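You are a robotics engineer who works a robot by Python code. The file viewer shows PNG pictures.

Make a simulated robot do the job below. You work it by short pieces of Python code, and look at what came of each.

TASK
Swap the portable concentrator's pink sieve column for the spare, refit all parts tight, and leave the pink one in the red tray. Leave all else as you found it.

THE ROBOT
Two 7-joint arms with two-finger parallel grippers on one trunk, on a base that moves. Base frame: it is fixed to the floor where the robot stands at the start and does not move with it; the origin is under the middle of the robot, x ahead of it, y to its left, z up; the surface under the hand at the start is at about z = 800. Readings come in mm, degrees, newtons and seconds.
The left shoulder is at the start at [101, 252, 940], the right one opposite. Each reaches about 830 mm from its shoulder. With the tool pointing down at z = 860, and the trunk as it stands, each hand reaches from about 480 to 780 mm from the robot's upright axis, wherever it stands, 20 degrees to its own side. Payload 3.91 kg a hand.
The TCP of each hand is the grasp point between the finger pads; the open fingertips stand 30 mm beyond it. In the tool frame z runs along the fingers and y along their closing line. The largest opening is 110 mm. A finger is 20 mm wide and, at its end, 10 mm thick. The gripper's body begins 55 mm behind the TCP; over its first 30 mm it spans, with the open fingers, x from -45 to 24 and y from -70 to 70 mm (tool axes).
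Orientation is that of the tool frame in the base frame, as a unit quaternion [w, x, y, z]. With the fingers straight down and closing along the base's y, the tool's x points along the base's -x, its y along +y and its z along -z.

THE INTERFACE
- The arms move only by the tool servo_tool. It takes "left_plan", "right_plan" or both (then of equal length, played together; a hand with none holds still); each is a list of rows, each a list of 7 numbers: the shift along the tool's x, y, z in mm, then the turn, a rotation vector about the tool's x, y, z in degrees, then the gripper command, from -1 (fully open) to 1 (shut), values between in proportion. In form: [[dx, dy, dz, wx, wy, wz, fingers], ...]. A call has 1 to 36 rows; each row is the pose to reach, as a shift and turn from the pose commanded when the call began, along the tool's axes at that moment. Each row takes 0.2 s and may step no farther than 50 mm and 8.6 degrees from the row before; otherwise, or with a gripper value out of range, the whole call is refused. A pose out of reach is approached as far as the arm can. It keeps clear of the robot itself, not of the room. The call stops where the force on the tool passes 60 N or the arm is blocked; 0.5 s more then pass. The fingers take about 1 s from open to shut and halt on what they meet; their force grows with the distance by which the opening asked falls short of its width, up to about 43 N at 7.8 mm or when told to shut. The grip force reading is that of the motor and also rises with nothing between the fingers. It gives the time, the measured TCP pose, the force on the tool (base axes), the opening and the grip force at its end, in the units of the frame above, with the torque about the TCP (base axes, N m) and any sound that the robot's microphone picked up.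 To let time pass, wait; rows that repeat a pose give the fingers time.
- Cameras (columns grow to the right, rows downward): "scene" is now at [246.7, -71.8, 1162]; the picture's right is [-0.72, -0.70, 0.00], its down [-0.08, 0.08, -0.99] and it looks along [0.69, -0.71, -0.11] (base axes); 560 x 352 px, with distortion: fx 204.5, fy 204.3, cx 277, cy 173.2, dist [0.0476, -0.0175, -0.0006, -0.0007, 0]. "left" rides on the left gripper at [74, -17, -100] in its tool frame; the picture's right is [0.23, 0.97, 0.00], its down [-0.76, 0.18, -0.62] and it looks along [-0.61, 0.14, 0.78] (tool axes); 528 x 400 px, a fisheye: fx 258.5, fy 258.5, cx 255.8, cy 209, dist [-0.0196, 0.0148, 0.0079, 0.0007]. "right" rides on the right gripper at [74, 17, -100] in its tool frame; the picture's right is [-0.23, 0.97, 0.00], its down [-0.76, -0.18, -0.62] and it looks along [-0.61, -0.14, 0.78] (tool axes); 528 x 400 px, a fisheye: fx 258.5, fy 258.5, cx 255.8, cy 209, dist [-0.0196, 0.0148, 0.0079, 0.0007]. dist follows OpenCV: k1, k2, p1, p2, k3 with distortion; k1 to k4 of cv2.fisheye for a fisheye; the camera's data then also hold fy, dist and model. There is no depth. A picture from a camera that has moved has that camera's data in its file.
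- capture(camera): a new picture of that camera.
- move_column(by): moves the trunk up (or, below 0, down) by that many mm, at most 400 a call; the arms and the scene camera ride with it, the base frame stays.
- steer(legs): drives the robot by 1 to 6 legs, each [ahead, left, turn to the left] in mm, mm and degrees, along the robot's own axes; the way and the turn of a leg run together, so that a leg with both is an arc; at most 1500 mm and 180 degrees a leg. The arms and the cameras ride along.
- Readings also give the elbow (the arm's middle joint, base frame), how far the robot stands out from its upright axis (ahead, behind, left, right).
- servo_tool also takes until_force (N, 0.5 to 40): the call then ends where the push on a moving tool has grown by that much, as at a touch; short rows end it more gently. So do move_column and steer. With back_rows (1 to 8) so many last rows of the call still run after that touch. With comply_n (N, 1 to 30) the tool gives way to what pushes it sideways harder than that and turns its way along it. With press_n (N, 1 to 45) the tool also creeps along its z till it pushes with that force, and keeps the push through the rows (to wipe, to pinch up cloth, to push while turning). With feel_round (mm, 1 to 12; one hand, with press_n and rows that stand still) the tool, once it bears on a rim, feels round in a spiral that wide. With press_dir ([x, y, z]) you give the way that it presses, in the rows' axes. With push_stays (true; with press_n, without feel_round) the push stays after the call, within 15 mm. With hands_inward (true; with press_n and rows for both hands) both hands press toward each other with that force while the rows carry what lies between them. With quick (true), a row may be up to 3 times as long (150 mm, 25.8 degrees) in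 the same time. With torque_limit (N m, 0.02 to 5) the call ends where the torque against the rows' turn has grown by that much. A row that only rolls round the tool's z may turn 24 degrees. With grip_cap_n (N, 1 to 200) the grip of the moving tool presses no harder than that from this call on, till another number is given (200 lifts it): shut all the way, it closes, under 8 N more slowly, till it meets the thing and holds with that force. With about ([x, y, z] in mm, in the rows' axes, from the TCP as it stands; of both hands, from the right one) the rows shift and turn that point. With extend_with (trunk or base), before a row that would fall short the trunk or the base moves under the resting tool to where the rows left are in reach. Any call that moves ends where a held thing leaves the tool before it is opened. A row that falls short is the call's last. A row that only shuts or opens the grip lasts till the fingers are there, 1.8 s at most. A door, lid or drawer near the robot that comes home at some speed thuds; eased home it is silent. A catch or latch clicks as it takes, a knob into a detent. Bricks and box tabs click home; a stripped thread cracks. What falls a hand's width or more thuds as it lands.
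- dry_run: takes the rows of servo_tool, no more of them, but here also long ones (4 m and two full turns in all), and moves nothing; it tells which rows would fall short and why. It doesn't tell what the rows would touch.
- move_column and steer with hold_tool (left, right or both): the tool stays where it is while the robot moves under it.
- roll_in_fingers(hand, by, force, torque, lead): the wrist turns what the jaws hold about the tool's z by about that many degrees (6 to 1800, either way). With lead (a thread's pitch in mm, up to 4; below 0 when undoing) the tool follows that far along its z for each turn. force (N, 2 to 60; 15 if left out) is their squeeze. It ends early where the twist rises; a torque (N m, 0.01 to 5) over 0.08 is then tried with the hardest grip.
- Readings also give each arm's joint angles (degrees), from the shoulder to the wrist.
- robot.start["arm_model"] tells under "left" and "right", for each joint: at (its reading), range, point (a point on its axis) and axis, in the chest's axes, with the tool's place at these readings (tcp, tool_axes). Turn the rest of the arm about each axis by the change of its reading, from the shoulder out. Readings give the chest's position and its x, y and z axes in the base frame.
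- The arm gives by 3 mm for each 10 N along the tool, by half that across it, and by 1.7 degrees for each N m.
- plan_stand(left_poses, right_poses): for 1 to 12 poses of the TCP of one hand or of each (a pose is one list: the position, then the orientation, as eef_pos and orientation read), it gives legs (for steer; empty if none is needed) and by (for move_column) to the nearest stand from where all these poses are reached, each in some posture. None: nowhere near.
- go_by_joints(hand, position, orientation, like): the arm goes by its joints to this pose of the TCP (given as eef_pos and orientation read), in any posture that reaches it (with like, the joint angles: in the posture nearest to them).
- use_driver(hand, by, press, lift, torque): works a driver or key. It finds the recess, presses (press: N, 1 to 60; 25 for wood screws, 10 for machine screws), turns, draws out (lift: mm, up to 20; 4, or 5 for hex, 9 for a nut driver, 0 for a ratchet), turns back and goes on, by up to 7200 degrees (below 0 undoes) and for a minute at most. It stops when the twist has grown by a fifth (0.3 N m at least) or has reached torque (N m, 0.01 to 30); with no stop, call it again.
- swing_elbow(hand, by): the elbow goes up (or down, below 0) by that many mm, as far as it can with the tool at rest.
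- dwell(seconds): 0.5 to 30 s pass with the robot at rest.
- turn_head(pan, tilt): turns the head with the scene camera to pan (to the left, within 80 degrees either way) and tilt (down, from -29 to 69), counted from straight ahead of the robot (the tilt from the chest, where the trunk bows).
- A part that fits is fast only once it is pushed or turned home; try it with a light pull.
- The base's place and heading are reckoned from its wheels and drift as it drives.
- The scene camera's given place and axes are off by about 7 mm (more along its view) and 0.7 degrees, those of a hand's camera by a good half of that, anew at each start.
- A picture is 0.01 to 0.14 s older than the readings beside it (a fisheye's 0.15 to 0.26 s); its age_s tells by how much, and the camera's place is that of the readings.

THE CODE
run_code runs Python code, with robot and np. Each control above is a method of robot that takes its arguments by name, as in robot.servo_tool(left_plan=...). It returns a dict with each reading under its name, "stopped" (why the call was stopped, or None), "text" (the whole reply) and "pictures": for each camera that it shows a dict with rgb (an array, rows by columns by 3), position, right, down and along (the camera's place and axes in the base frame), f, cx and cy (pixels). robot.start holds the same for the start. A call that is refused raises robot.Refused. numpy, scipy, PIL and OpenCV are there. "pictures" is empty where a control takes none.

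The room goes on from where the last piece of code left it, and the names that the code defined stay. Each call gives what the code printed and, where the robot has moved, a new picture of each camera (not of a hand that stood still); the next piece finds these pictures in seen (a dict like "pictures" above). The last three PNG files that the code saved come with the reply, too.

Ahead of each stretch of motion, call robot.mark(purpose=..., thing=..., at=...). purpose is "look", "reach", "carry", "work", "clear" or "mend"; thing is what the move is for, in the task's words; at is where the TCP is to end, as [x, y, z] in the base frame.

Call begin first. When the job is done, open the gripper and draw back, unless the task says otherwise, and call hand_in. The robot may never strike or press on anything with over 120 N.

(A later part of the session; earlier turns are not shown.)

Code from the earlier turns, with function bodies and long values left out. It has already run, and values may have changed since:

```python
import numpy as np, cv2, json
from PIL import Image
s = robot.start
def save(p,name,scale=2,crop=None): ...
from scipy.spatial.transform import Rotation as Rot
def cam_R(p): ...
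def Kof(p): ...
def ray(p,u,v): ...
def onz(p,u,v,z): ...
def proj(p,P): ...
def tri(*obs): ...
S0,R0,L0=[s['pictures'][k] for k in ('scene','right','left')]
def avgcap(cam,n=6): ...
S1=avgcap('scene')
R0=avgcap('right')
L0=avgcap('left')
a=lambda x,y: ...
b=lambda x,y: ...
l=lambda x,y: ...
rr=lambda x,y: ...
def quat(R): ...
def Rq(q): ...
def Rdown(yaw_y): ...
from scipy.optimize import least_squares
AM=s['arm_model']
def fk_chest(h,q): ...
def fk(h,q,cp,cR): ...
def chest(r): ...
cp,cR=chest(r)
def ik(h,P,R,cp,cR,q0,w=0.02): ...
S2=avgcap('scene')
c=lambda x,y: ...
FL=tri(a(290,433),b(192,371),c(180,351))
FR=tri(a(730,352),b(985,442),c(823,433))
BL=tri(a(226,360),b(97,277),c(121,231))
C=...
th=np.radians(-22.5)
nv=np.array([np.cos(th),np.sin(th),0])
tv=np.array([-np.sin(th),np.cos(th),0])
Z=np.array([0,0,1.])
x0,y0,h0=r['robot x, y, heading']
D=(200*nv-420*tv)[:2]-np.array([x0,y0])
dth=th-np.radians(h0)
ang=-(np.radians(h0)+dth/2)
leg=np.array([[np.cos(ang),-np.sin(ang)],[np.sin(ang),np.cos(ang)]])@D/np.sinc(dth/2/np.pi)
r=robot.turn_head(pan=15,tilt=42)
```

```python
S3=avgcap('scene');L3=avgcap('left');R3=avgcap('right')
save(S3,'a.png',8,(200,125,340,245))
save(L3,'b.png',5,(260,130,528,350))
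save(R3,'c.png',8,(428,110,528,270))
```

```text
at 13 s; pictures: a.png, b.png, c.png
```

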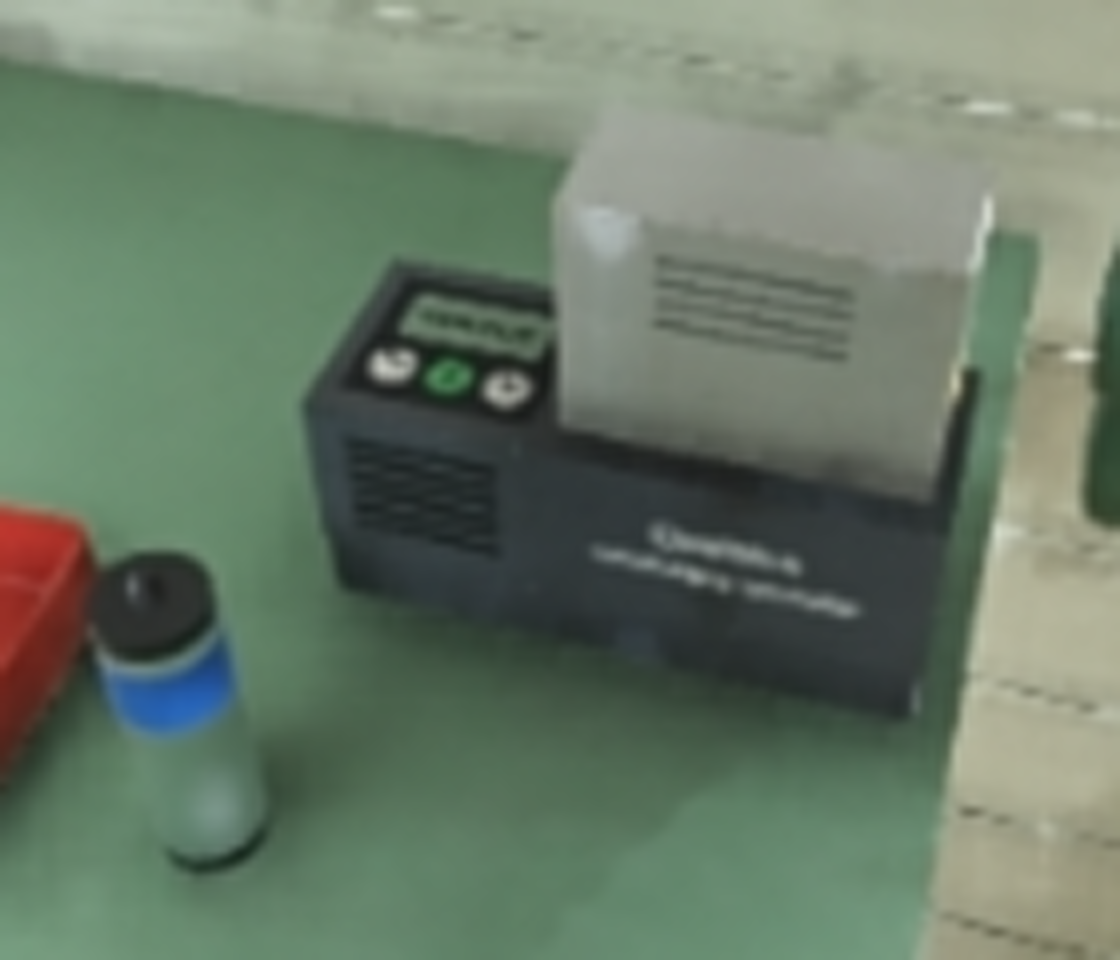

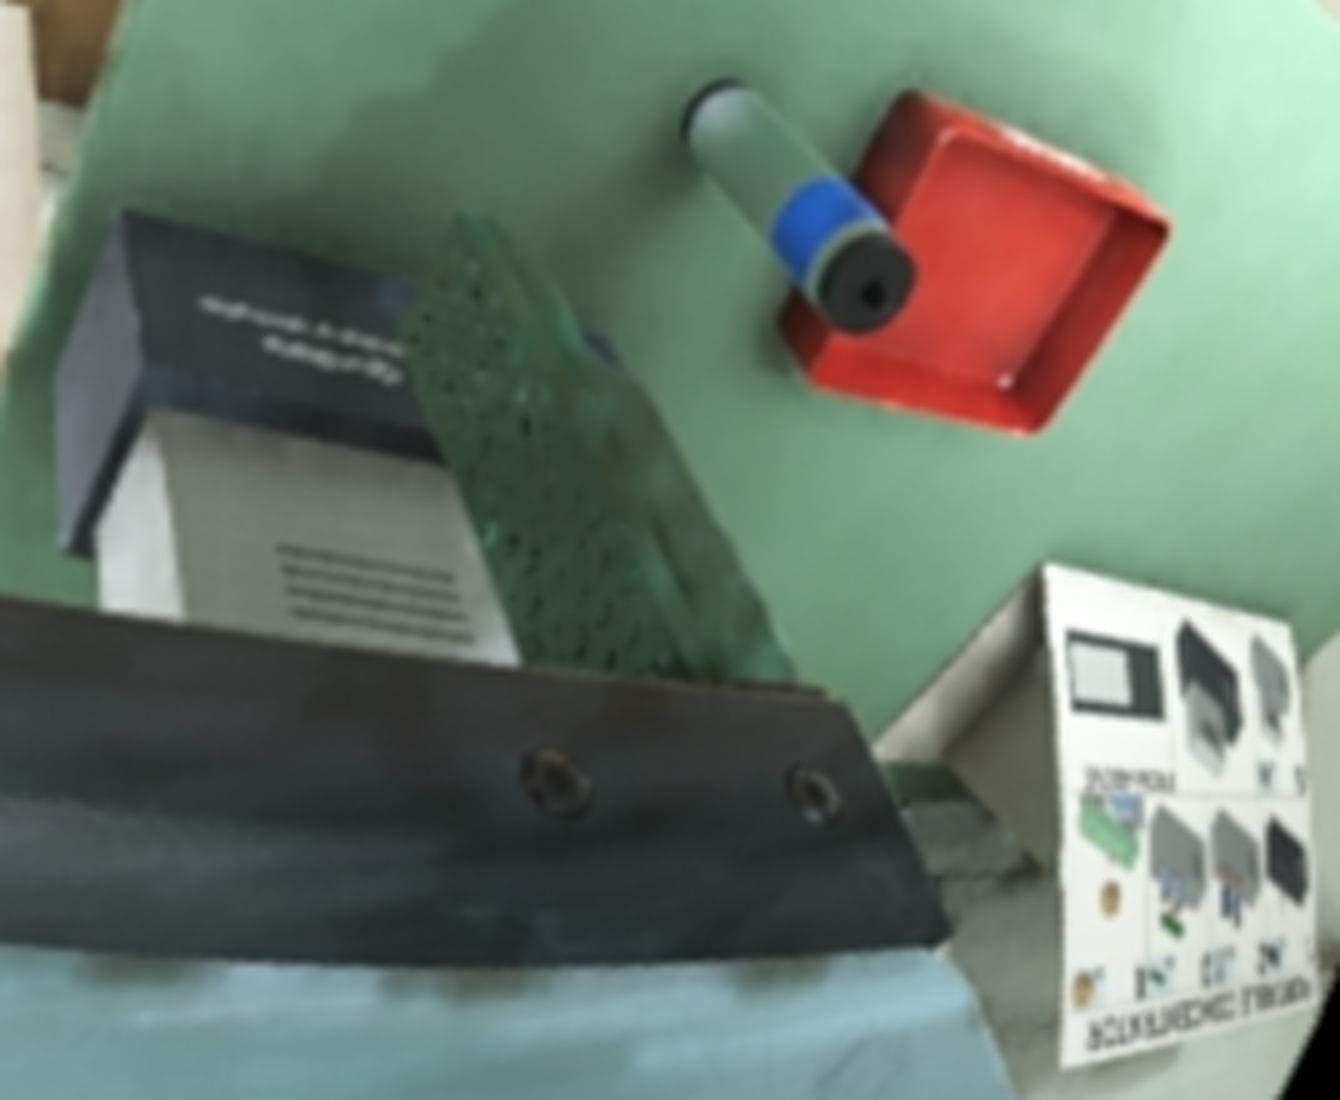

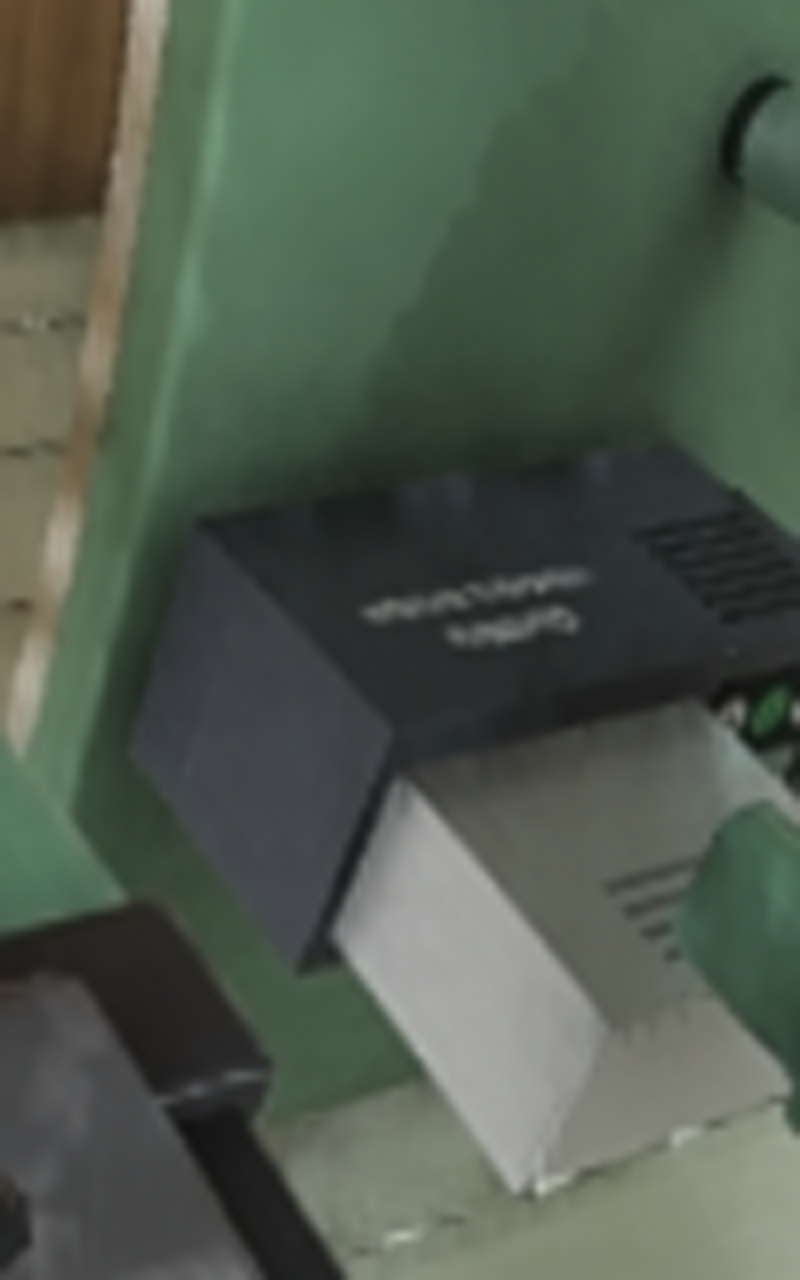

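```python
def Z_(p,x0,y0,sc): return lambda x,y:(p,x0+(x+.5)/sc-.5,y0+(y+.5)/sc-.5)
a3=Z_(S3,200,125,8); l3=Z_(L3,260,130,5); r3=Z_(R3,428,110,8)
T=np.stack([nv,tv,Z],1)
def nt(P): return (np.array(P)@T).round(1)
def W(n,t,z): return T@np.array([n,t,z],float)
def pt(name,*o):
    X,e=tri(*o); print(name,nt(X),e); return X
pt('body FR bot',a3(908,720),l3(120,208),r3(197,520))
pt('body FR top',a3(945,535),l3(143,385),r3(393,740))
pt('body BR top',a3(981,370),l3(62,553),r3(298,976))
pt('body BR bot',l3(55,378),r3(130,752))
pt('body FL bot',a3(342,586),r3(665,438))
pt('cover FR bot',a3(930,501),l3(155,409),r3(400,771))
pt('cover BR bot',l3(96,530),r3(333,935))
pt('cover FL bot',a3(561,426),r3(698,698))
pt('cover FR top',a3(972,277),r3(608,1028))
pt('cover BR top',a3(993,178),r3(522,1203))
pt('nipple',a3(144,583),l3(876,297))
for z in (995,): print([nt(onz(*q,z)) for q in (a3(555,197),a3(607,105),a3(972,277),a3(993,178))])
print('tray rim',[nt(onz(*q,840)) for q in (l3(945,130),l3(1172,228),l3(1040,436),l3(808,382))])
print('tray rim',[nt(onz(S3,u,v,840)) for u,v in ((190,227),(126,216),(157,182),(212,191))])
print('table',[nt(onz(S3,u,v,805)) for u,v in ((297,351),(20,249),(329,154))],nt(onz(L3,328,9,805)))
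print('placard',nt(onz(*l3(1043,563),805)),nt(onz(*l3(1290,623),805)))
```

```text
body FR bot [ 769.  -397.8  808.5] [3.3, 4.2, 1.6]
body FR top [ 773.3 -397.5  901.5] [0.9, 1.5, 0.8]
body BR top [ 850.9 -401.5  902.2] [3.0, 3.9, 1.1]
body BR bot [ 848.6 -401.5  806.2] [2.8, 2.8]
body FL bot [ 781.  -181.   803.2] [2.7, 2.7]
cover FR bot [ 783.  -391.4  902.8] [2.7, 3.6, 1.3]
cover BR bot [ 835.9 -394.8  902.2] [2.5, 2.5]
cover FL bot [ 788.5 -268.3  903.1] [1.1, 1.1]
cover FR top [ 786.3 -391.6  992.4] [0.8, 0.8]
cover BR top [ 839.6 -393.1  994.1] [2.1, 2.1]
nipple [ 668.9 -183.9  928.7] [3.0, 3.0]
[array([ 791.6, -268.1,  995. ]), array([ 844.4, -269.9,  995. ]), array([ 784.2, -391.6,  995. ]), array([ 834.4, -392.8,  995. ])]
tray rim [array([ 626.8, -103.4,  840. ]), array([619.6,  73.4, 840. ]), array([743.9,  80.6, 840. ]), array([750.3, -96.2, 840. ])]
tray rim [array([ 634.9, -108.5,  840. ]), array([624.2,  65.8, 840. ]), array([750. ,  74.7, 840. ]), array([ 757.7, -101.7,  840. ])]
table [array([ 480.5, -406.1,  805. ]), array([498.7, 269.4, 805. ]), array([1076.6, -419.7,  805. ])] [ 478.8 -406.4  805. ]
placard [845.6 232.9 805. ] [856.9 660.6 805. ]
at 13 s; pictures: none, as the robot has not moved
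```

```python
from scipy.spatial.transform import Slerp
from scipy.ndimage import gaussian_filter1d
last=r
def gw(w): return float(np.clip(1-2*w/110,-1,1))
def pose(h='left',rr_=None):
    x=last if rr_ is None else rr_
    return np.array(x[h+'_eef_pos'],float),Rq(x[h+'_orientation'])
def show(x,h='left'):
    P,R=pose(h,x); yaw=np.degrees(np.arctan2(R[1,1],R[0,1]))
    extra=[ln for ln in x['text'].split('\n') if not ln.startswith(('left_','right_','time_s','trunk travel','robot x','stands out','chest','head pan'))]
    print('t',x['time_s'],'ntz',nt(P),'yaw %.2f'%yaw,'lean',np.degrees(R[:,2]@T)[:2].round(2),'F',nt(x[h+'_ft_force']),'Tq',(np.array(x[h+'_torque'])@T).round(2),'w',x[h+'_gripper_width'],'gf',x[h+'_finger_force'],'stop',x['stopped'],extra)
grip={'left':-1.,'right':-1.}
def rows_of(poses,gs,h='left',base=None):
    P0,R0_=pose(h) if base is None else base
    return [[*map(float,R0_.T@(P-P0)),*map(float,np.degrees(Rot.from_matrix(R0_.T@R).as_rotvec())),float(g)] for (P,R),g in zip(poses,gs)]
def run(rows,h='left',**kw):
    global last
    last=robot.servo_tool(**{h+'_plan':rows},**kw); grip[h]=rows[-1][6]; show(last,h); return last
def path(pts,R1=None,g=None,h='left',v=35,blend=30,hold=0,rot=(0,1),gspan=(0,0.7),w=7.5,nmin=2):
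    P0,R0_=pose(h); R1=R0_ if R1 is None else R1; g0=grip[h]; g=g0 if g is None else g
    Q=[P0]+[np.array(p,float) for p in pts]; dense=[Q[0]]
    for i in range(1,len(Q)-1):
        a_,b_,c_=Q[i-1],Q[i],Q[i+1]; la,lc=np.linalg.norm(b_-a_),np.linalg.norm(c_-b_)
        bl=blend[i-1] if np.iterable(blend) else blend
        A=b_+(a_-b_)/la*min(bl,la*(1 if i==1 else .5)); B=b_+(c_-b_)/lc*min(bl,lc*(1 if i==len(Q)-2 else .5))
        dense+=[(1-u)**2*A+2*u*(1-u)*b_+u*u*B for u in np.linspace(0,1,15)]
    dense.append(Q[-1]); dense=np.array(dense)
    sl=np.r_[0,np.cumsum(np.linalg.norm(np.diff(dense,axis=0),axis=1)+1e-9)]
    ang=np.degrees(np.linalg.norm(Rot.from_matrix(R0_.T@R1).as_rotvec()))
    nf=max(sl[-1]/v,ang/w/(rot[1]-rot[0])); n=max(nmin,int(np.ceil(nf+2)))
    vel=np.minimum(1,np.minimum(np.arange(1,n+1),np.arange(n,0,-1))/3); u=np.cumsum(vel)/vel.sum()
    sp=Slerp([0,1],Rot.from_matrix([R0_,R1]))
    poses=[(np.array([np.interp(x*sl[-1],sl,dense[:,k]) for k in range(3)]),sp(np.clip((x-rot[0])/(rot[1]-rot[0]),0,1)).as_matrix()) for x in u]
    gs=[g0+(g-g0)*np.clip((x-gspan[0])/(gspan[1]-gspan[0]),0,1) for x in u]
    return rows_of(poses+[poses[-1]]*hold,gs+[g]*hold,h)
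YAW=154.7
robot.mark(purpose='reach',thing='concentrator cover',at=W(813,-331,985).tolist())
rows=path([W(813,-331,1062)],Rdown(YAW),gw(82))
print(len(rows),robot.dry_run(left_plan=rows)['text'])
run(rows)
L4=avgcap('left'); save(L4,'a.png',2.5)
```

```text
14 every row is in reach
t 16.1 ntz [ 812.6 -332.7 1061.4] yaw 154.58 lean [0.16 0.03] F [0.9 0.  0. ] Tq [0.04 0.07 0.01] w 83.0 gf 0.0 stop None ["left joints allow a turn about the tool's z of: [120.0, -230.0]"]
at 16 s; pictures: scene, left, a.png
```

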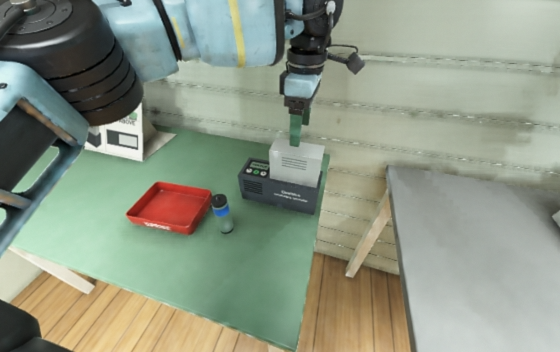

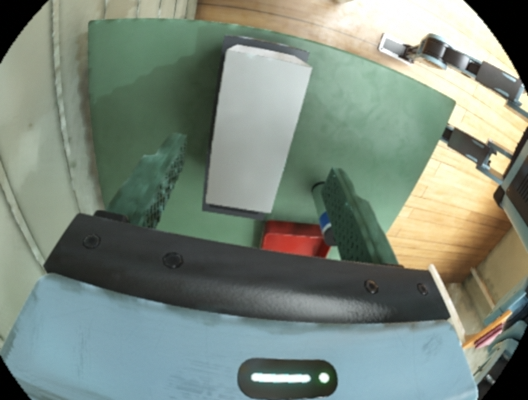

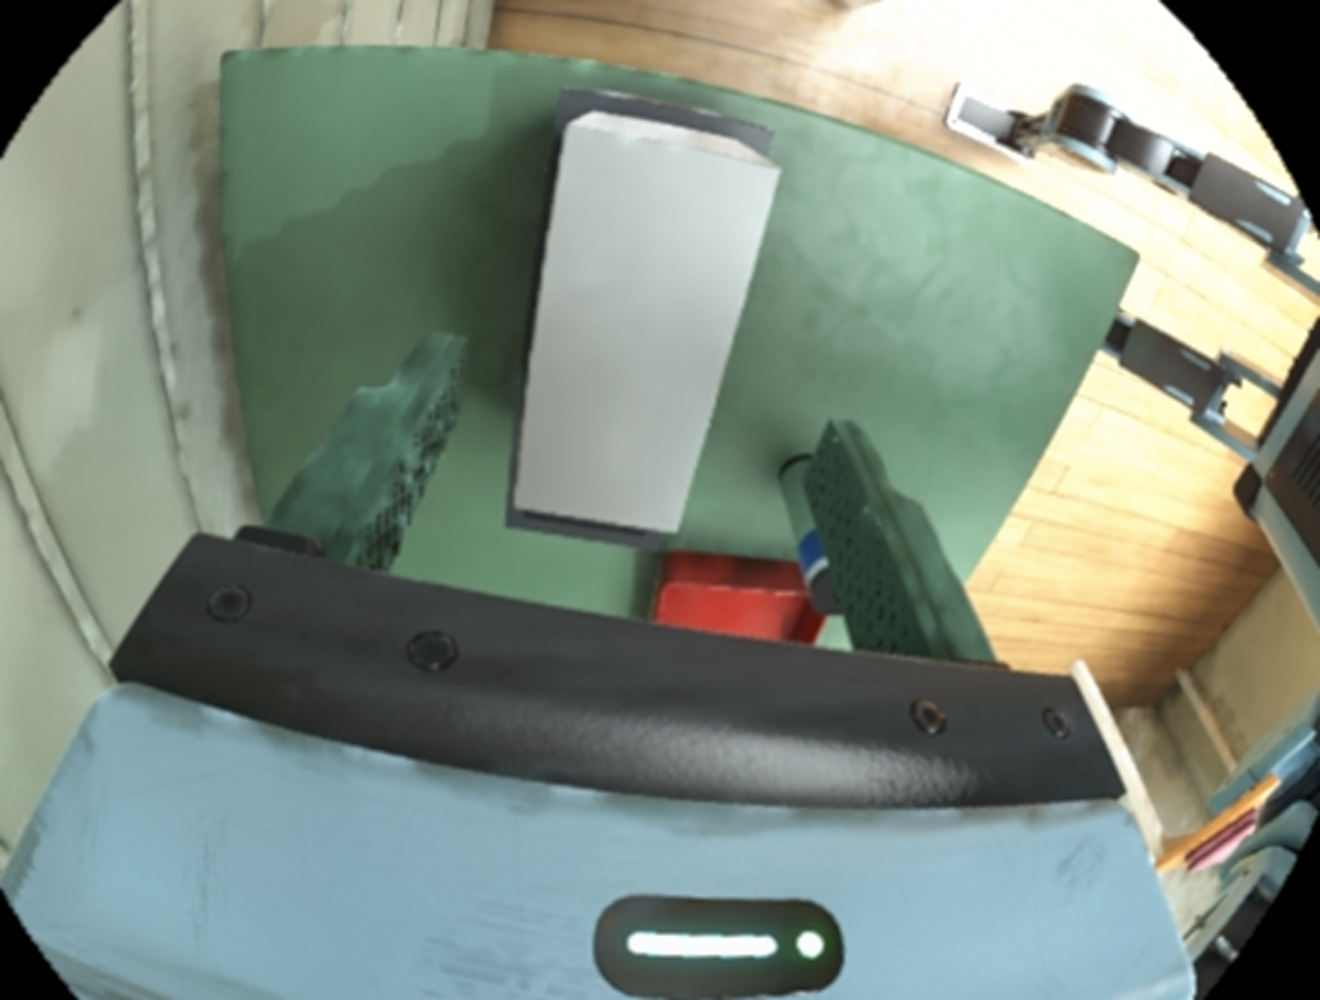

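```python
l4=Z_(L4,0,0,2.5); st4=last
cs=[l4(566,126),l4(781,169),l4(678,531),l4(516,510)]
for z in (990,995):
    X=np.array([nt(onz(*q,z)) for q in cs]); print(z,X,X.mean(0),np.degrees(np.arctan2(*(X[3]-X[0])[:2])),np.degrees(np.arctan2(*(X[2]-X[1])[:2])))
X=np.array([nt(onz(*q,902)) for q in (l4(561,89),l4(774,129),l4(668,550),l4(506,526))]); print(X,np.degrees(np.arctan2(*(X[3]-X[0])[:2])),np.degrees(np.arctan2(*(X[2]-X[1])[:2])))
pt('body FR top',l4(774,129),l3(143,385)); pt('body BR top',l4(561,89),l3(62,553)); pt('cover BR bot',l4(595,111),l3(96,530));pt('cover FR bot',l4(735,139),l3(155,409))
pt('cover FR top',l4(781,169),a3(972,277),r3(608,1028))
def overlay(p,name,pts=(),lines=(),scale=4,crop=None,col=(255,0,0)):
    x0,y0,x1,y1=crop if crop else (0,0,p['rgb'].shape[1],p['rgb'].shape[0])
    im=cv2.resize(np.ascontiguousarray(p['rgb'][y0:y1,x0:x1]),None,fx=scale,fy=scale,interpolation=cv2.INTER_CUBIC)
    f=lambda P:((proj(p,P)-[x0,y0]+.5)*scale-.5)
    for P in pts:
        u=f(P)[0]; cv2.drawMarker(im,(int(round(u[0])),int(round(u[1]))),col,cv2.MARKER_CROSS,12,1)
    for Ln in lines:
        cv2.polylines(im,[np.round(f(Ln)*16).astype(np.int32)],False,col,1,cv2.LINE_AA,4)
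    Image.fromarray(im).save(name)
P,R=pose(); w_=last['left_gripper_width']/2
overlay(L4,'a.png',[P+R@np.array([x,y,30]) for x in(-10,0,10) for y in(-w_,w_)],scale=5,crop=(120,100,390,260))
```

```text
990 [[ 842.8 -395.1  990. ]
 [ 786.8 -394.6  990. ]
 [ 788.2 -272.   990. ]
 [ 843.9 -271.1  990. ]] [ 815.43 -333.2   990.  ] 0.5082556798535861 0.6542463700788749
995 [[ 842.3 -395.5  995. ]
 [ 787.9 -395.   995. ]
 [ 789.3 -276.   995. ]
 [ 843.4 -275.   995. ]] [ 815.73 -335.38  995.  ] 0.5230174844621354 0.6740368979844944
[[ 855.7 -403.5  902. ]
 [ 773.3 -403.5  902. ]
 [ 771.3 -189.   902. ]
 [ 857.8 -189.7  902. ]] 0.562756163701415 -0.534210901840831
body FR top [ 772.2 -400.5  901.7] [3.2, 3.2]
body BR top [ 856.2 -401.5  891.9] [2.0, 2.0]
cover BR bot [ 841.3 -393.9  893.6] [2.4, 2.4]
cover FR bot [ 785.  -392.1  895.4] [3.5, 3.5]
cover FR top [ 786.6 -392.8  992.3] [2.1, 1.4, 1.4]
at 16 s; pictures: a.png
```

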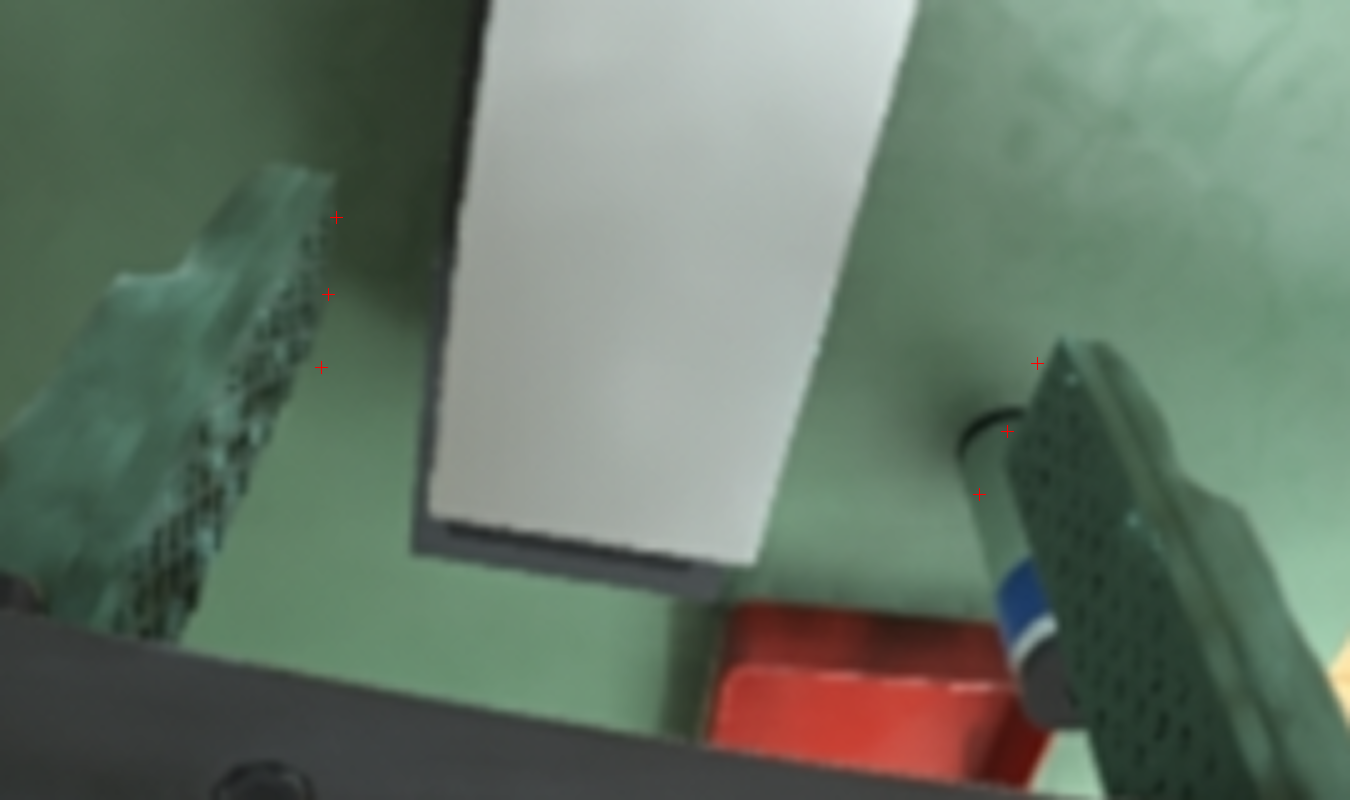

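```python
save(L3,'a.png',5,(120,100,390,260))
save(L4,'b.png',6,(180,20,330,235))
```

```text
at 16 s; pictures: a.png, b.png
```

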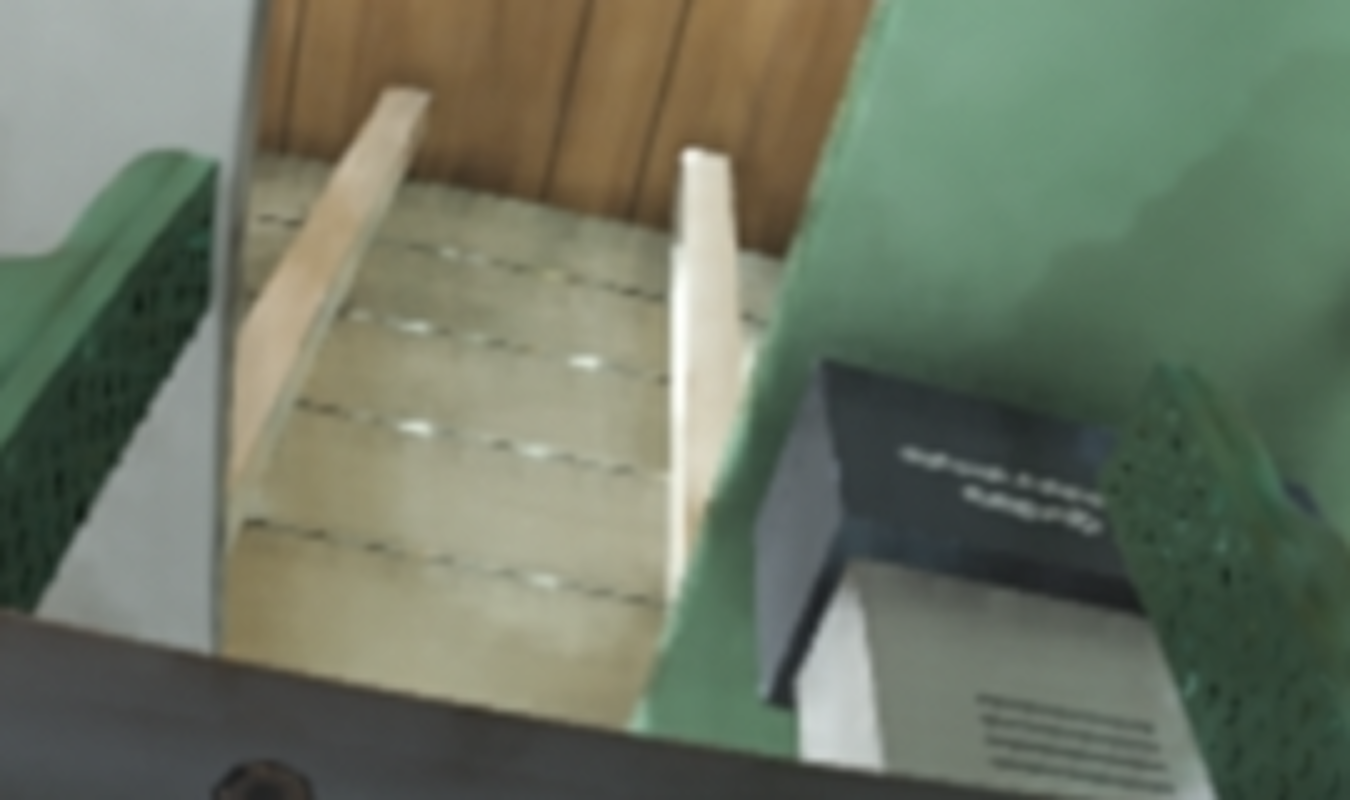

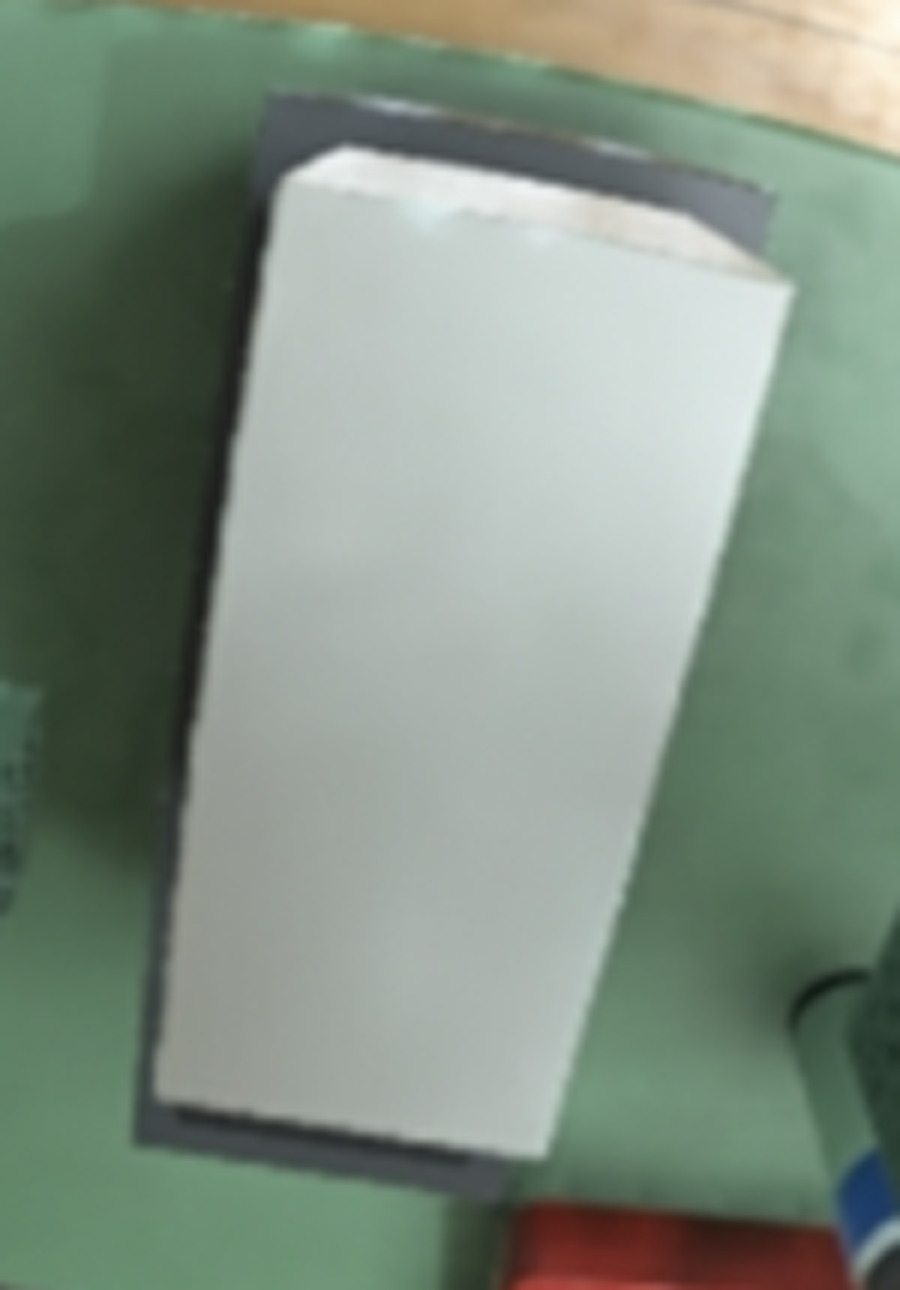

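```python
l4=Z_(L4,180,20,6); f3=Z_(L3,120,100,5); f4=Z_(L4,120,100,5)
for p_,cam,st in ((S0,'s',0),(S1,'s',0),(S2,'s',0),(L0,'l',0),(R0,'r',0),(S3,'s',1),(L3,'l',1),(R3,'r',1),(L4,'l',1)):
    p_['cam']=cam; p_['stand']=st
L3['tool']=pose('left',r); L4['tool']=pose('left',st4)
OBS={'bFRb':[a3(908,720),l3(120,208),r3(197,520),a(725,548),b(884,703),c(752,640)],
'bFRt':[a3(945,535),l3(143,385),r3(393,740),l4(779,193),a(730,352),b(985,442),c(823,433)],
'bBRt':[a3(981,370),l3(62,553),r3(298,976),l4(265,92)],
'bBRb':[l3(55,378),r3(130,752)],
'bFLb':[a3(342,586),r3(665,438),a(286,648),b(146,608),c(152,535),l(346,455)],
'bFLt':[a3(303,403),a(290,433),b(192,371),c(180,351),l(198,598),l4(520,1203)],
'bBLt':[a3(395,257),a(226,360),b(97,277),c(121,231),l(193,752),l4(133,1143)],
'cFRb':[a3(930,501),l3(155,409),r3(400,771),l4(686,214),b(921,422),c(778,414)],
'cBRb':[l3(96,530),r3(333,935),l4(345,145)],
'cFLb':[a3(561,426),r3(698,698),a(466,391),b(473,381),c(412,362)],
'cFRt':[a3(972,277),r3(608,1028),l4(796,287),a(708,156),b(1012,158),c(838,209)],
'cBRt':[a3(993,178),r3(522,1203),l4(278,180),a(642,132),b(855,100),c(735,124)],
'cFLt':[a3(555,197),l4(547,1159),a(470,183),b(535,128),c(455,166)],
'cBLt':[a3(607,105),l4(155,1100),a(416,153),b(433,80),c(391,91)],
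'nip':[a3(144,583),l3(876,297),a(401,492),b(405,472),c(310,505),l(161,383),rr(527,353)]}
TOBS=[(f3(219,162),(10,-55,30)),(f3(1161,363),(10,55,30)),(f3(1099,480),(-10,55,30)),(f4(335,176),(10,-41.5,30)),(f4(1061,339),(10,41.5,30)),(f4(1005,468),(-10,41.5,30))]
def corr(p,off,drift=None):
    q=dict(p); Rc=cam_R(p); pos=p['position']+Rc@off[:3]; Rc=Rc@Rot.from_rotvec(np.radians(off[3:])).as_matrix()
    if drift is not None and p.get('stand',1)==0:
        Rd=Rot.from_euler('z',drift[2],degrees=True).as_matrix(); pos=Rd@pos+[drift[0],drift[1],0]; Rc=Rd@Rc
    q['position']=pos; q['right'],q['down'],q['along']=Rc.T; return q
def model(m):
    n,t,yaw,zt,zb,zc,bw,bl,br,cw,cl,sn,st_,sz=m; Rz=Rot.from_euler('z',yaw,degrees=True).as_matrix(); out={'nip':W(sn,st_,sz)}
    for fb,sg in (('F',-1),('B',1)):
        for lr,tb,tc in (('L',bl,cl/2),('R',-br,-cl/2)):
            for k,(x,y,z) in {'b%s%sb':(sg*bw/2,tb,zt),'b%s%st':(sg*bw/2,tb,zb),'c%s%sb':(sg*cw/2,tc,zb),'c%s%st':(sg*cw/2,tc,zc)}.items():
                out[k%(fb,lr)]=W(*(Rz@[x,y,z]+[n,t,0]))
    return out
ci={'s':0,'l':1,'r':2}
def res(x):
    M=model(x[:14]); off=x[14:32].reshape(3,6); dr=x[32:35]; o=[]
    for k,obs in OBS.items():
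        for p,u,v in obs: o+=list((proj(corr(p,off[ci[p['cam']]],dr),M[k])[0]-[u,v])/(0.5 if p['stand'] else 0.8))
    for (p,u,v),X in TOBS:
        o+=list((proj(corr(p,off[1]),p['tool'][0]+p['tool'][1]@np.array(X))[0]-[u,v])/1.5)
    return np.r_[o,(off/np.array([[5,5,8,.5,.5,.5],[3,3,4,.3,.3,.3],[3,3,4,.3,.3,.3]])).ravel(),dr/[10,10,1.5]]
x0=np.r_[815,-333,0,805,902,992,84,145,70,56,123,669,-184,928,np.zeros(21)]
o=least_squares(res,x0,loss='soft_l1'); X=o.x; sd=np.sqrt(np.diag(np.linalg.inv(o.jac.T@o.jac)))
print(X[:14],'\n',sd[:14],'\n',X[14:32].reshape(3,6),X[32:],np.sqrt(np.mean(o.fun**2)),o.fun[-33:-21])
OFF=X[14:32].reshape(3,6)
```

```text
[ 815.46 -329.75   -0.85  805.2   900.57  991.61   81.98  148.94   68.82
   55.68  123.12  673.03 -181.46  923.85] 
 [0.51 0.6  0.17 1.77 1.5  1.31 0.73 0.7  0.47 0.41 0.63 1.07 1.25 1.93] 
 [[ 3.24 -1.18  1.51 -0.4  -0.42 -0.3 ]
 [ 0.54  1.44  1.68 -0.58 -0.26 -0.2 ]
 [-0.06  0.1   1.94 -0.1   0.09 -0.08]] [-1.38 -4.09  0.02] 1.0826007901436683 [ 3.54  0.26 -0.12 -0.68 -0.2   0.67 -0.01  1.47 -2.47 -0.21 -2.84  0.34]
at 16 s; pictures: none, as the robot has not moved
```

```python
YAW=156.65; RG=Rdown(YAW)
robot.mark(purpose='reach',thing='concentrator cover',at=W(815.5,-330,986).tolist())
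run(path([W(815.5,-330,1030),W(815.5,-330,986)],RG,v=25,rot=(0,0.6)))
def snap(cam='left',n=6):
    p=avgcap(cam,n); p['cam']=cam[0]; p['stand']=1; p['tool']=pose('left'); p['w']=last['left_gripper_width']; return p
L5=snap()
run([[0,0,0,0,0,0,1]]*3,grip_cap_n=30)
cover_home=pose(); L6=snap(); save(L6,'a.png',2.5)
```

```text
t 17.8 ntz [ 818.  -327.4  985.8] yaw 156.74 lean [0.22 0.13] F [-0.1 -0.   0.3] Tq [ 0.03  0.01 -0.04] w 83.0 gf 0.0 stop None ["left joints allow a turn about the tool's z of: [130.0, -230.0]"]
t 19.3 ntz [ 816.8 -328.8  986.9] yaw 156.74 lean [-0.03  0.16] F [-1.8 -0.  -0.5] Tq [ 0.    0.13 -0.04] w 55.8 gf 27.7 stop None ["left joints allow a turn about the tool's z of: [130.0, -230.0]", 'heard: pop']
at 19 s; pictures: scene, left, a.png
```

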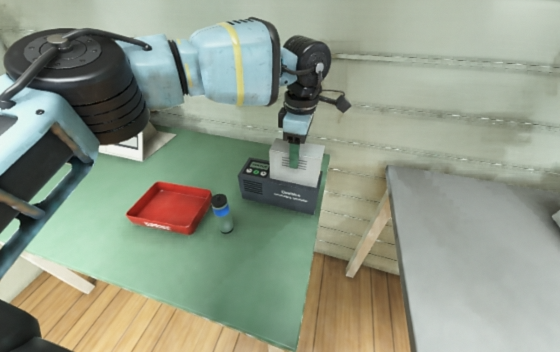

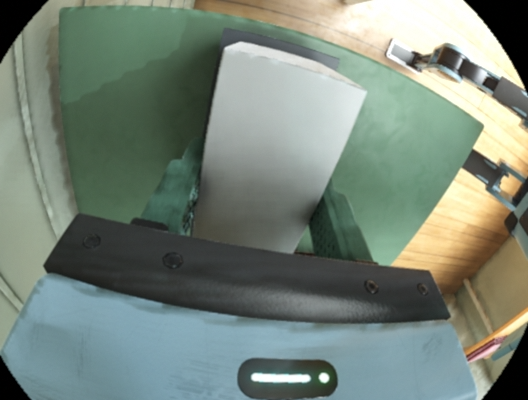

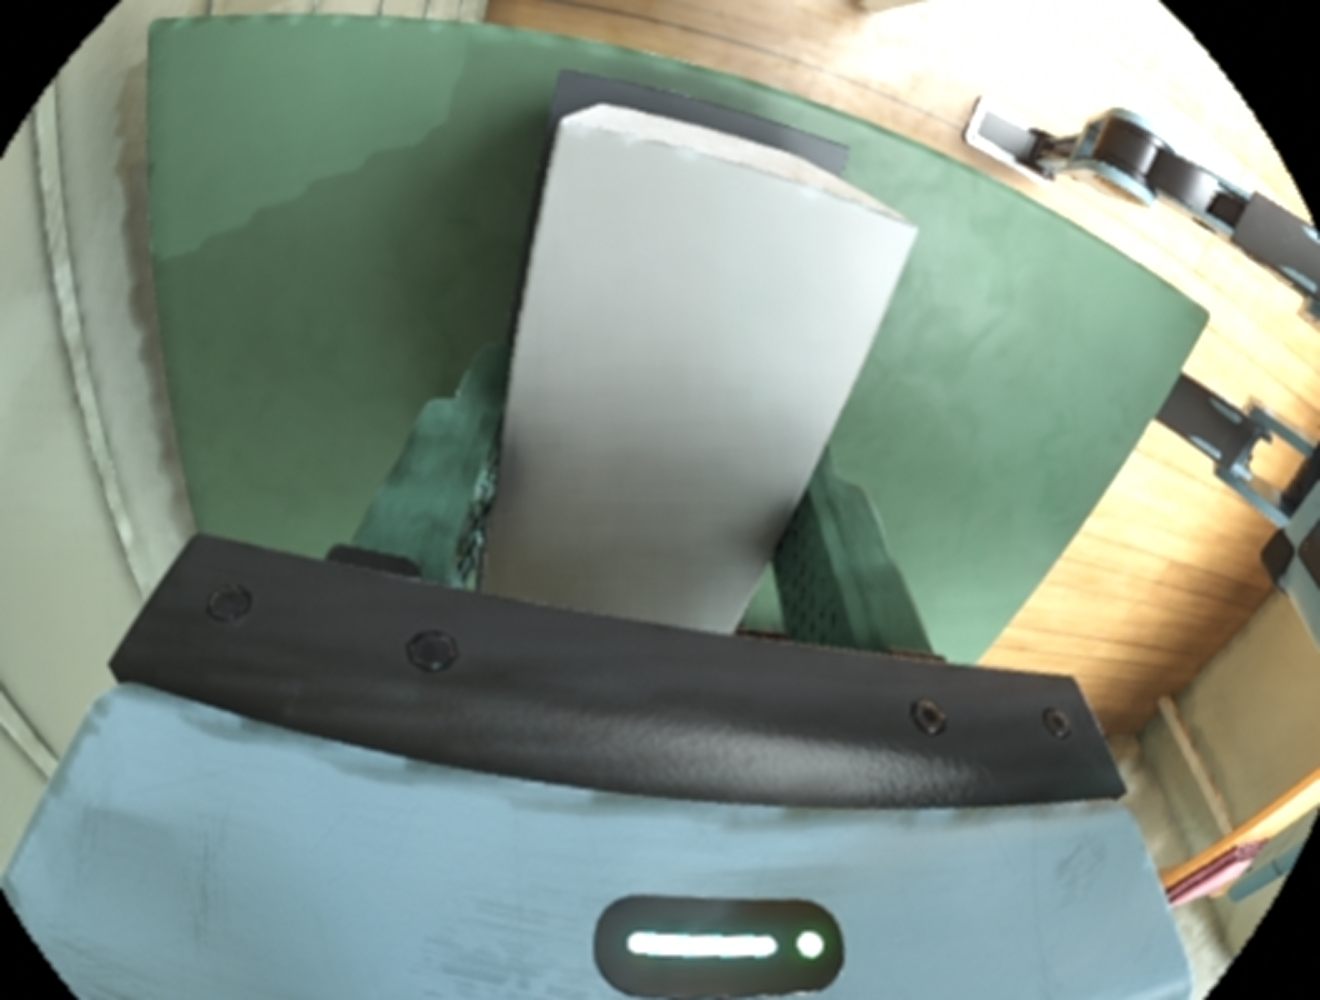

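```python
print(last['text'])
x=robot.capture(camera='left'); print(x['text'], list(x.keys()))
def C_(p): return corr(p,OFF[ci[p['cam']]])
M=model(X[:14])
overlay(C_(L5),'a.png',M.values(),scale=5,crop=(190,10,400,130))
overlay(C_(L6),'b.png',M.values(),scale=5,crop=(190,10,400,130))
print(st4['robot x, y, heading'],st4['chest position'])
```

```text
time_s: 19.3
left_eef_pos: [628.8, -616.4, 986.9]
left_orientation: [0.001, -0.55, 0.835, 0.001]
left_ft_force: [-1.7, 0.7, -0.5]
left_mean force: [-0.95, 0.19, 0.04]
left_torque: [0.05, 0.12, -0.04]
left_gripper_width: 55.8
left_finger_force: 27.7
left_joint angles: [134.8, 12.2, -105.2, 62.6, -71.1, 86.9, -42.8]
left_elbow: [500.4, -336.7, 1185.3]
right_eef_pos: [198.2, -922.1, 1096.2]
right_orientation: [0.001, 0.197, 0.98, 0.0]
right_ft_force: [-0.3, -0.5, -0.4]
right_mean force: [-0.19, -0.15, -0.06]
right_torque: [0.0, -0.01, -0.01]
right_gripper_width: 110.2
right_finger_force: 0.0
right_joint angles: [32.5, 117.6, 18.9, 126.1, 124.9, -90.0, 40.0]
right_elbow: [-104.1, -991.3, 1270.0]
left joints allow a turn about the tool's z of: [130.0, -230.0]
trunk travel left (down, up): [-369.0, 145.0]
robot x, y, heading: [25.1, -454.0, -23.0]
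stands out: [675.0, 301.0, 371.0, 623.0]
chest position: [72.5, -474.8, 1114.5]
chest axes: [[0.8034, -0.337, -0.4909], [0.3869, 0.9221, 0.0], [0.4527, -0.19, 0.8712]]
head pan, tilt: [15.0, 41.9]
heard: pop
taken ['stopped', 'text', 'taken', 'pictures']
[25.1, -454.0, -23.0] [72.8, -474.8, 1114.4]
at 19 s; pictures: a.png, b.png
```

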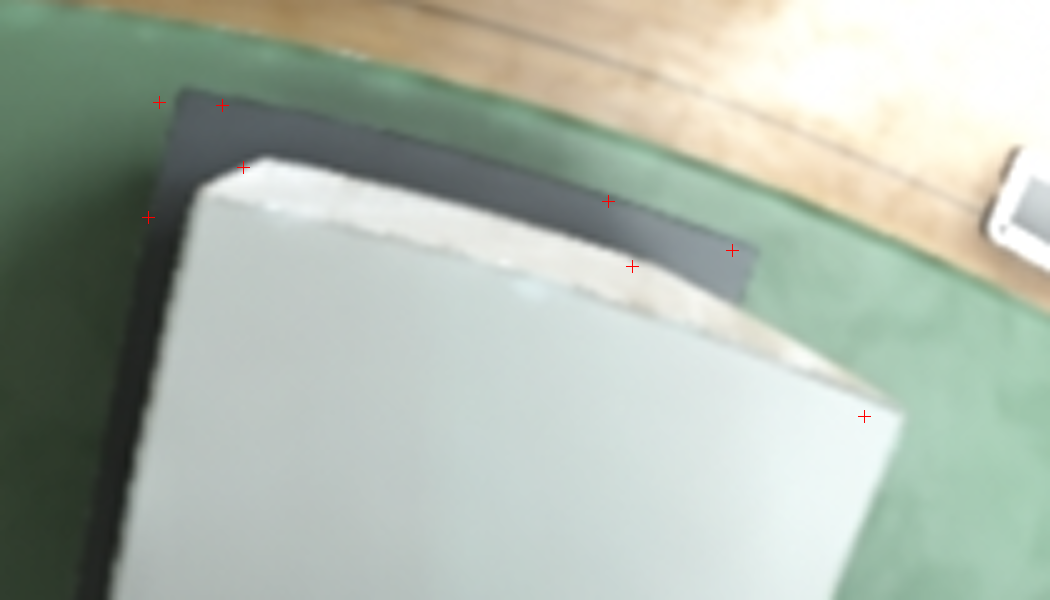

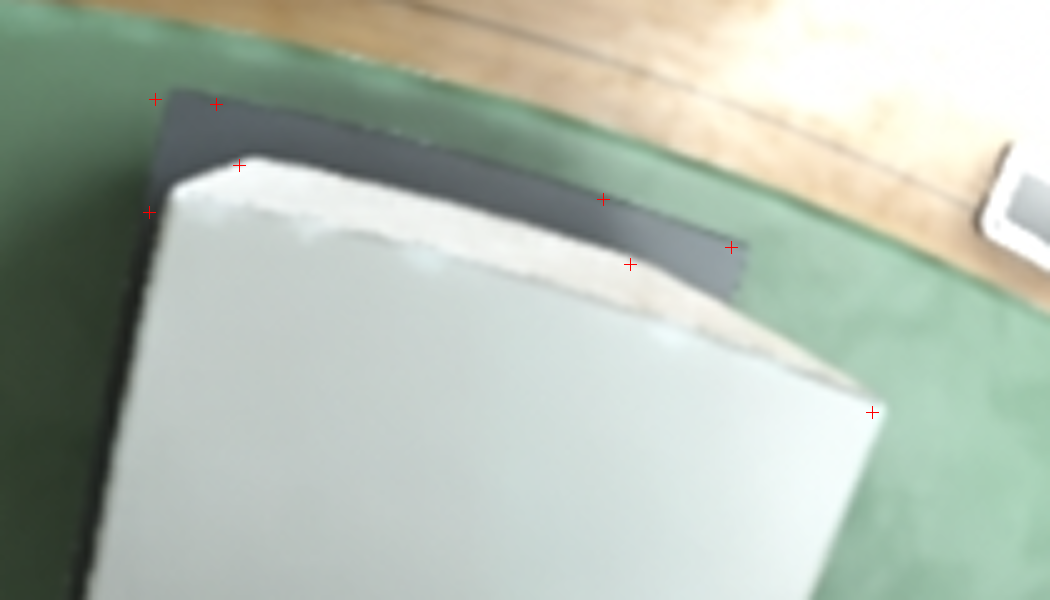

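```python
Ps,Rs=pose('left',s); p_=s['pictures']['left']
print(Rs.T@(p_['position']-Ps),(Rs.T@cam_R(p_)).round(4).tolist())
CAMP=Rs.T@(p_['position']-Ps); CAMR=Rs.T@cam_R(p_)
def tool_of(p):
    R=Rot.from_matrix(cam_R(p)@CAMR.T).as_matrix(); return p['position']-R@CAMP,R
def pp(PR): 
    P,R=PR; return '%s yaw %.2f lean %s'%(nt(P),np.degrees(np.arctan2(R[1,1],R[0,1])),np.degrees(R[:,2]@T)[:2].round(2))
for p_ in (L3,L4,L5,L6): print(pp(tool_of(p_)),'|',pp(p_['tool']),p_['age_s'])
L7=snap(); print(pp(tool_of(L7)),np.abs(L7['rgb'].astype(int)-L6['rgb']).mean())
print(pp(fk('left',last['left_joint angles'],*chest(last))[:2]),pp(fk('left',st4['left_joint angles'],*chest(st4))[:2]))
print(st4['left_joint angles'])
# table corners in both pictures
for p_,uv in ((L4,((223/2.5,53/2.5),(1139/2.5,257/2.5))),(L6,((150/2.5,19/2.5),(1210/2.5,315/2.5)))):
    print([nt(onz(C_(p_),u,v,805)) for u,v in uv])
print(nt(onz(C_(L4),958/2.5,84/2.5,20)),nt(onz(C_(L6),978/2.5,97/2.5,20)))
```

```text
[  73.94  -17.45 -100.54] [[0.2262, -0.7621, -0.6068], [0.9741, 0.1776, 0.14], [0.001, -0.6226, 0.7825]]
[ 623.7 -480.  1105.8] yaw 67.12 lean [0.05 0.04] | [ 622.9 -478.  1105.3] yaw 67.16 lean [-0.11 -0.02] 0.232
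[ 811.9 -332.5 1060.9] yaw 154.77 lean [ 0.02 -0.02] | [ 812.6 -332.7 1061.4] yaw 154.58 lean [0.16 0.03] 0.238
[ 815.  -329.3  987.6] yaw 156.87 lean [0.18 0.17] | [ 818.  -327.4  985.8] yaw 156.74 lean [0.22 0.13] 0.228
[ 815.2 -328.8  986.6] yaw 156.77 lean [-0.2   0.02] | [ 816.8 -328.8  986.9] yaw 156.74 lean [-0.03  0.16] 0.218
[ 815.2 -328.8  986.6] yaw 156.77 lean [-0.2   0.02] 0.3634327651515151
[ 814.8 -328.   987.3] yaw 156.60 lean [-0.18  0.06] [ 811.6 -332.  1062.1] yaw 154.62 lean [ 0.11 -0.09]
[140.1, 10.4, -101.4, 57.9, -68.9, 94.5, -46.3]
[array([1069.5, -414.3,  805. ]), array([ 490.1, -405.4,  805. ])]
[array([1067.4, -420.4,  805. ]), array([ 488.1, -403.8,  805. ])]
[ 297.8 -563.9   20. ] [ 296.2 -560.    20. ]
at 19 s; pictures: none, as the robot has not moved
```

```python
CMD=[W(815.2,-328.8,986.6),Rdown(156.75)]
def meas(h='left',x=None):
    x=last if x is None else x
    return np.array(x[h+'_eef_pos'],float),Rq(x[h+'_orientation'])
def pose(h='left',rr_=None):
    if rr_ is None and h=='left': return CMD[0].copy(),CMD[1].copy()
    return meas(h,rr_)
LOG=[]
def show(x,h='left'):
    extra=[ln for ln in x['text'].split('\n') if not ln.startswith(('left_','right_','time_s','trunk travel','robot x','stands out','chest','head pan','left joints allow'))]
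    F=x.get(h+'_mean force',x[h+'_ft_force'])
    print('t',x['time_s'],'\n cmd ',pp(CMD),'\n meas',pp(meas(h,x)),'\n fk  ',pp(fk(h,x[h+'_joint angles'],*chest(x))[:2]),'\n F',nt(F),'Tq',(np.array(x[h+'_torque'])@T).round(2),'w',x[h+'_gripper_width'],'gf',x[h+'_finger_force'],'stop',x['stopped'],extra)
def run(rows,h='left',**kw):
    global last
    last=robot.servo_tool(**{h+'_plan':rows},**kw); grip[h]=rows[-1][6]
    if h=='left':
        e=rows[-1]; CMD[0]=CMD[0]+CMD[1]@np.array(e[:3],float); CMD[1]=CMD[1]@Rot.from_rotvec(np.radians(e[3:6])).as_matrix()
        if last['stopped']: print('!! stopped: CMD needs a resync')
    LOG.append((pose(),last)); show(last,h); return last
def snap(cam='left',n=6):
    import time
    robot.capture(camera=cam); time.sleep(0.4); robot.capture(camera=cam)
    p=avgcap(cam,n); p['cam']=cam[0]; p['stand']=1; p['tool']=pose('left'); p['w']=last['left_gripper_width']
    if cam=='left': print(' cam ',pp(tool_of(p)))
    return p
cover_home=pose()
robot.mark(purpose='work',thing='concentrator cover',at=W(815.2,-328.8,1090).tolist())
run([[0,0,-d,0,0,0,1] for d in (1.5,4,8,12,16)],until_force=22)
L8=snap(); save(L8,'a.png',5,(190,10,400,130))
```

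```text
t 20.9 
 cmd  [ 815.2 -328.8 1002.6] yaw 156.75 lean [0. 0.] 
 meas [ 815.5 -328.5 1003.4] yaw 156.74 lean [0.06 0.09] 
 fk   [ 815.4 -327.1 1002.9] yaw 156.70 lean [ 0.1  -0.02] 
 F [ 0.3 -0.1 -0.7] Tq [-0.01 -0.    0.03] w 55.8 gf 23.8 stop None []
 cam  [ 814.6 -328.1 1002.5] yaw 156.81 lean [0.09 0.1 ]
at 21 s; pictures: scene, left, a.png
```

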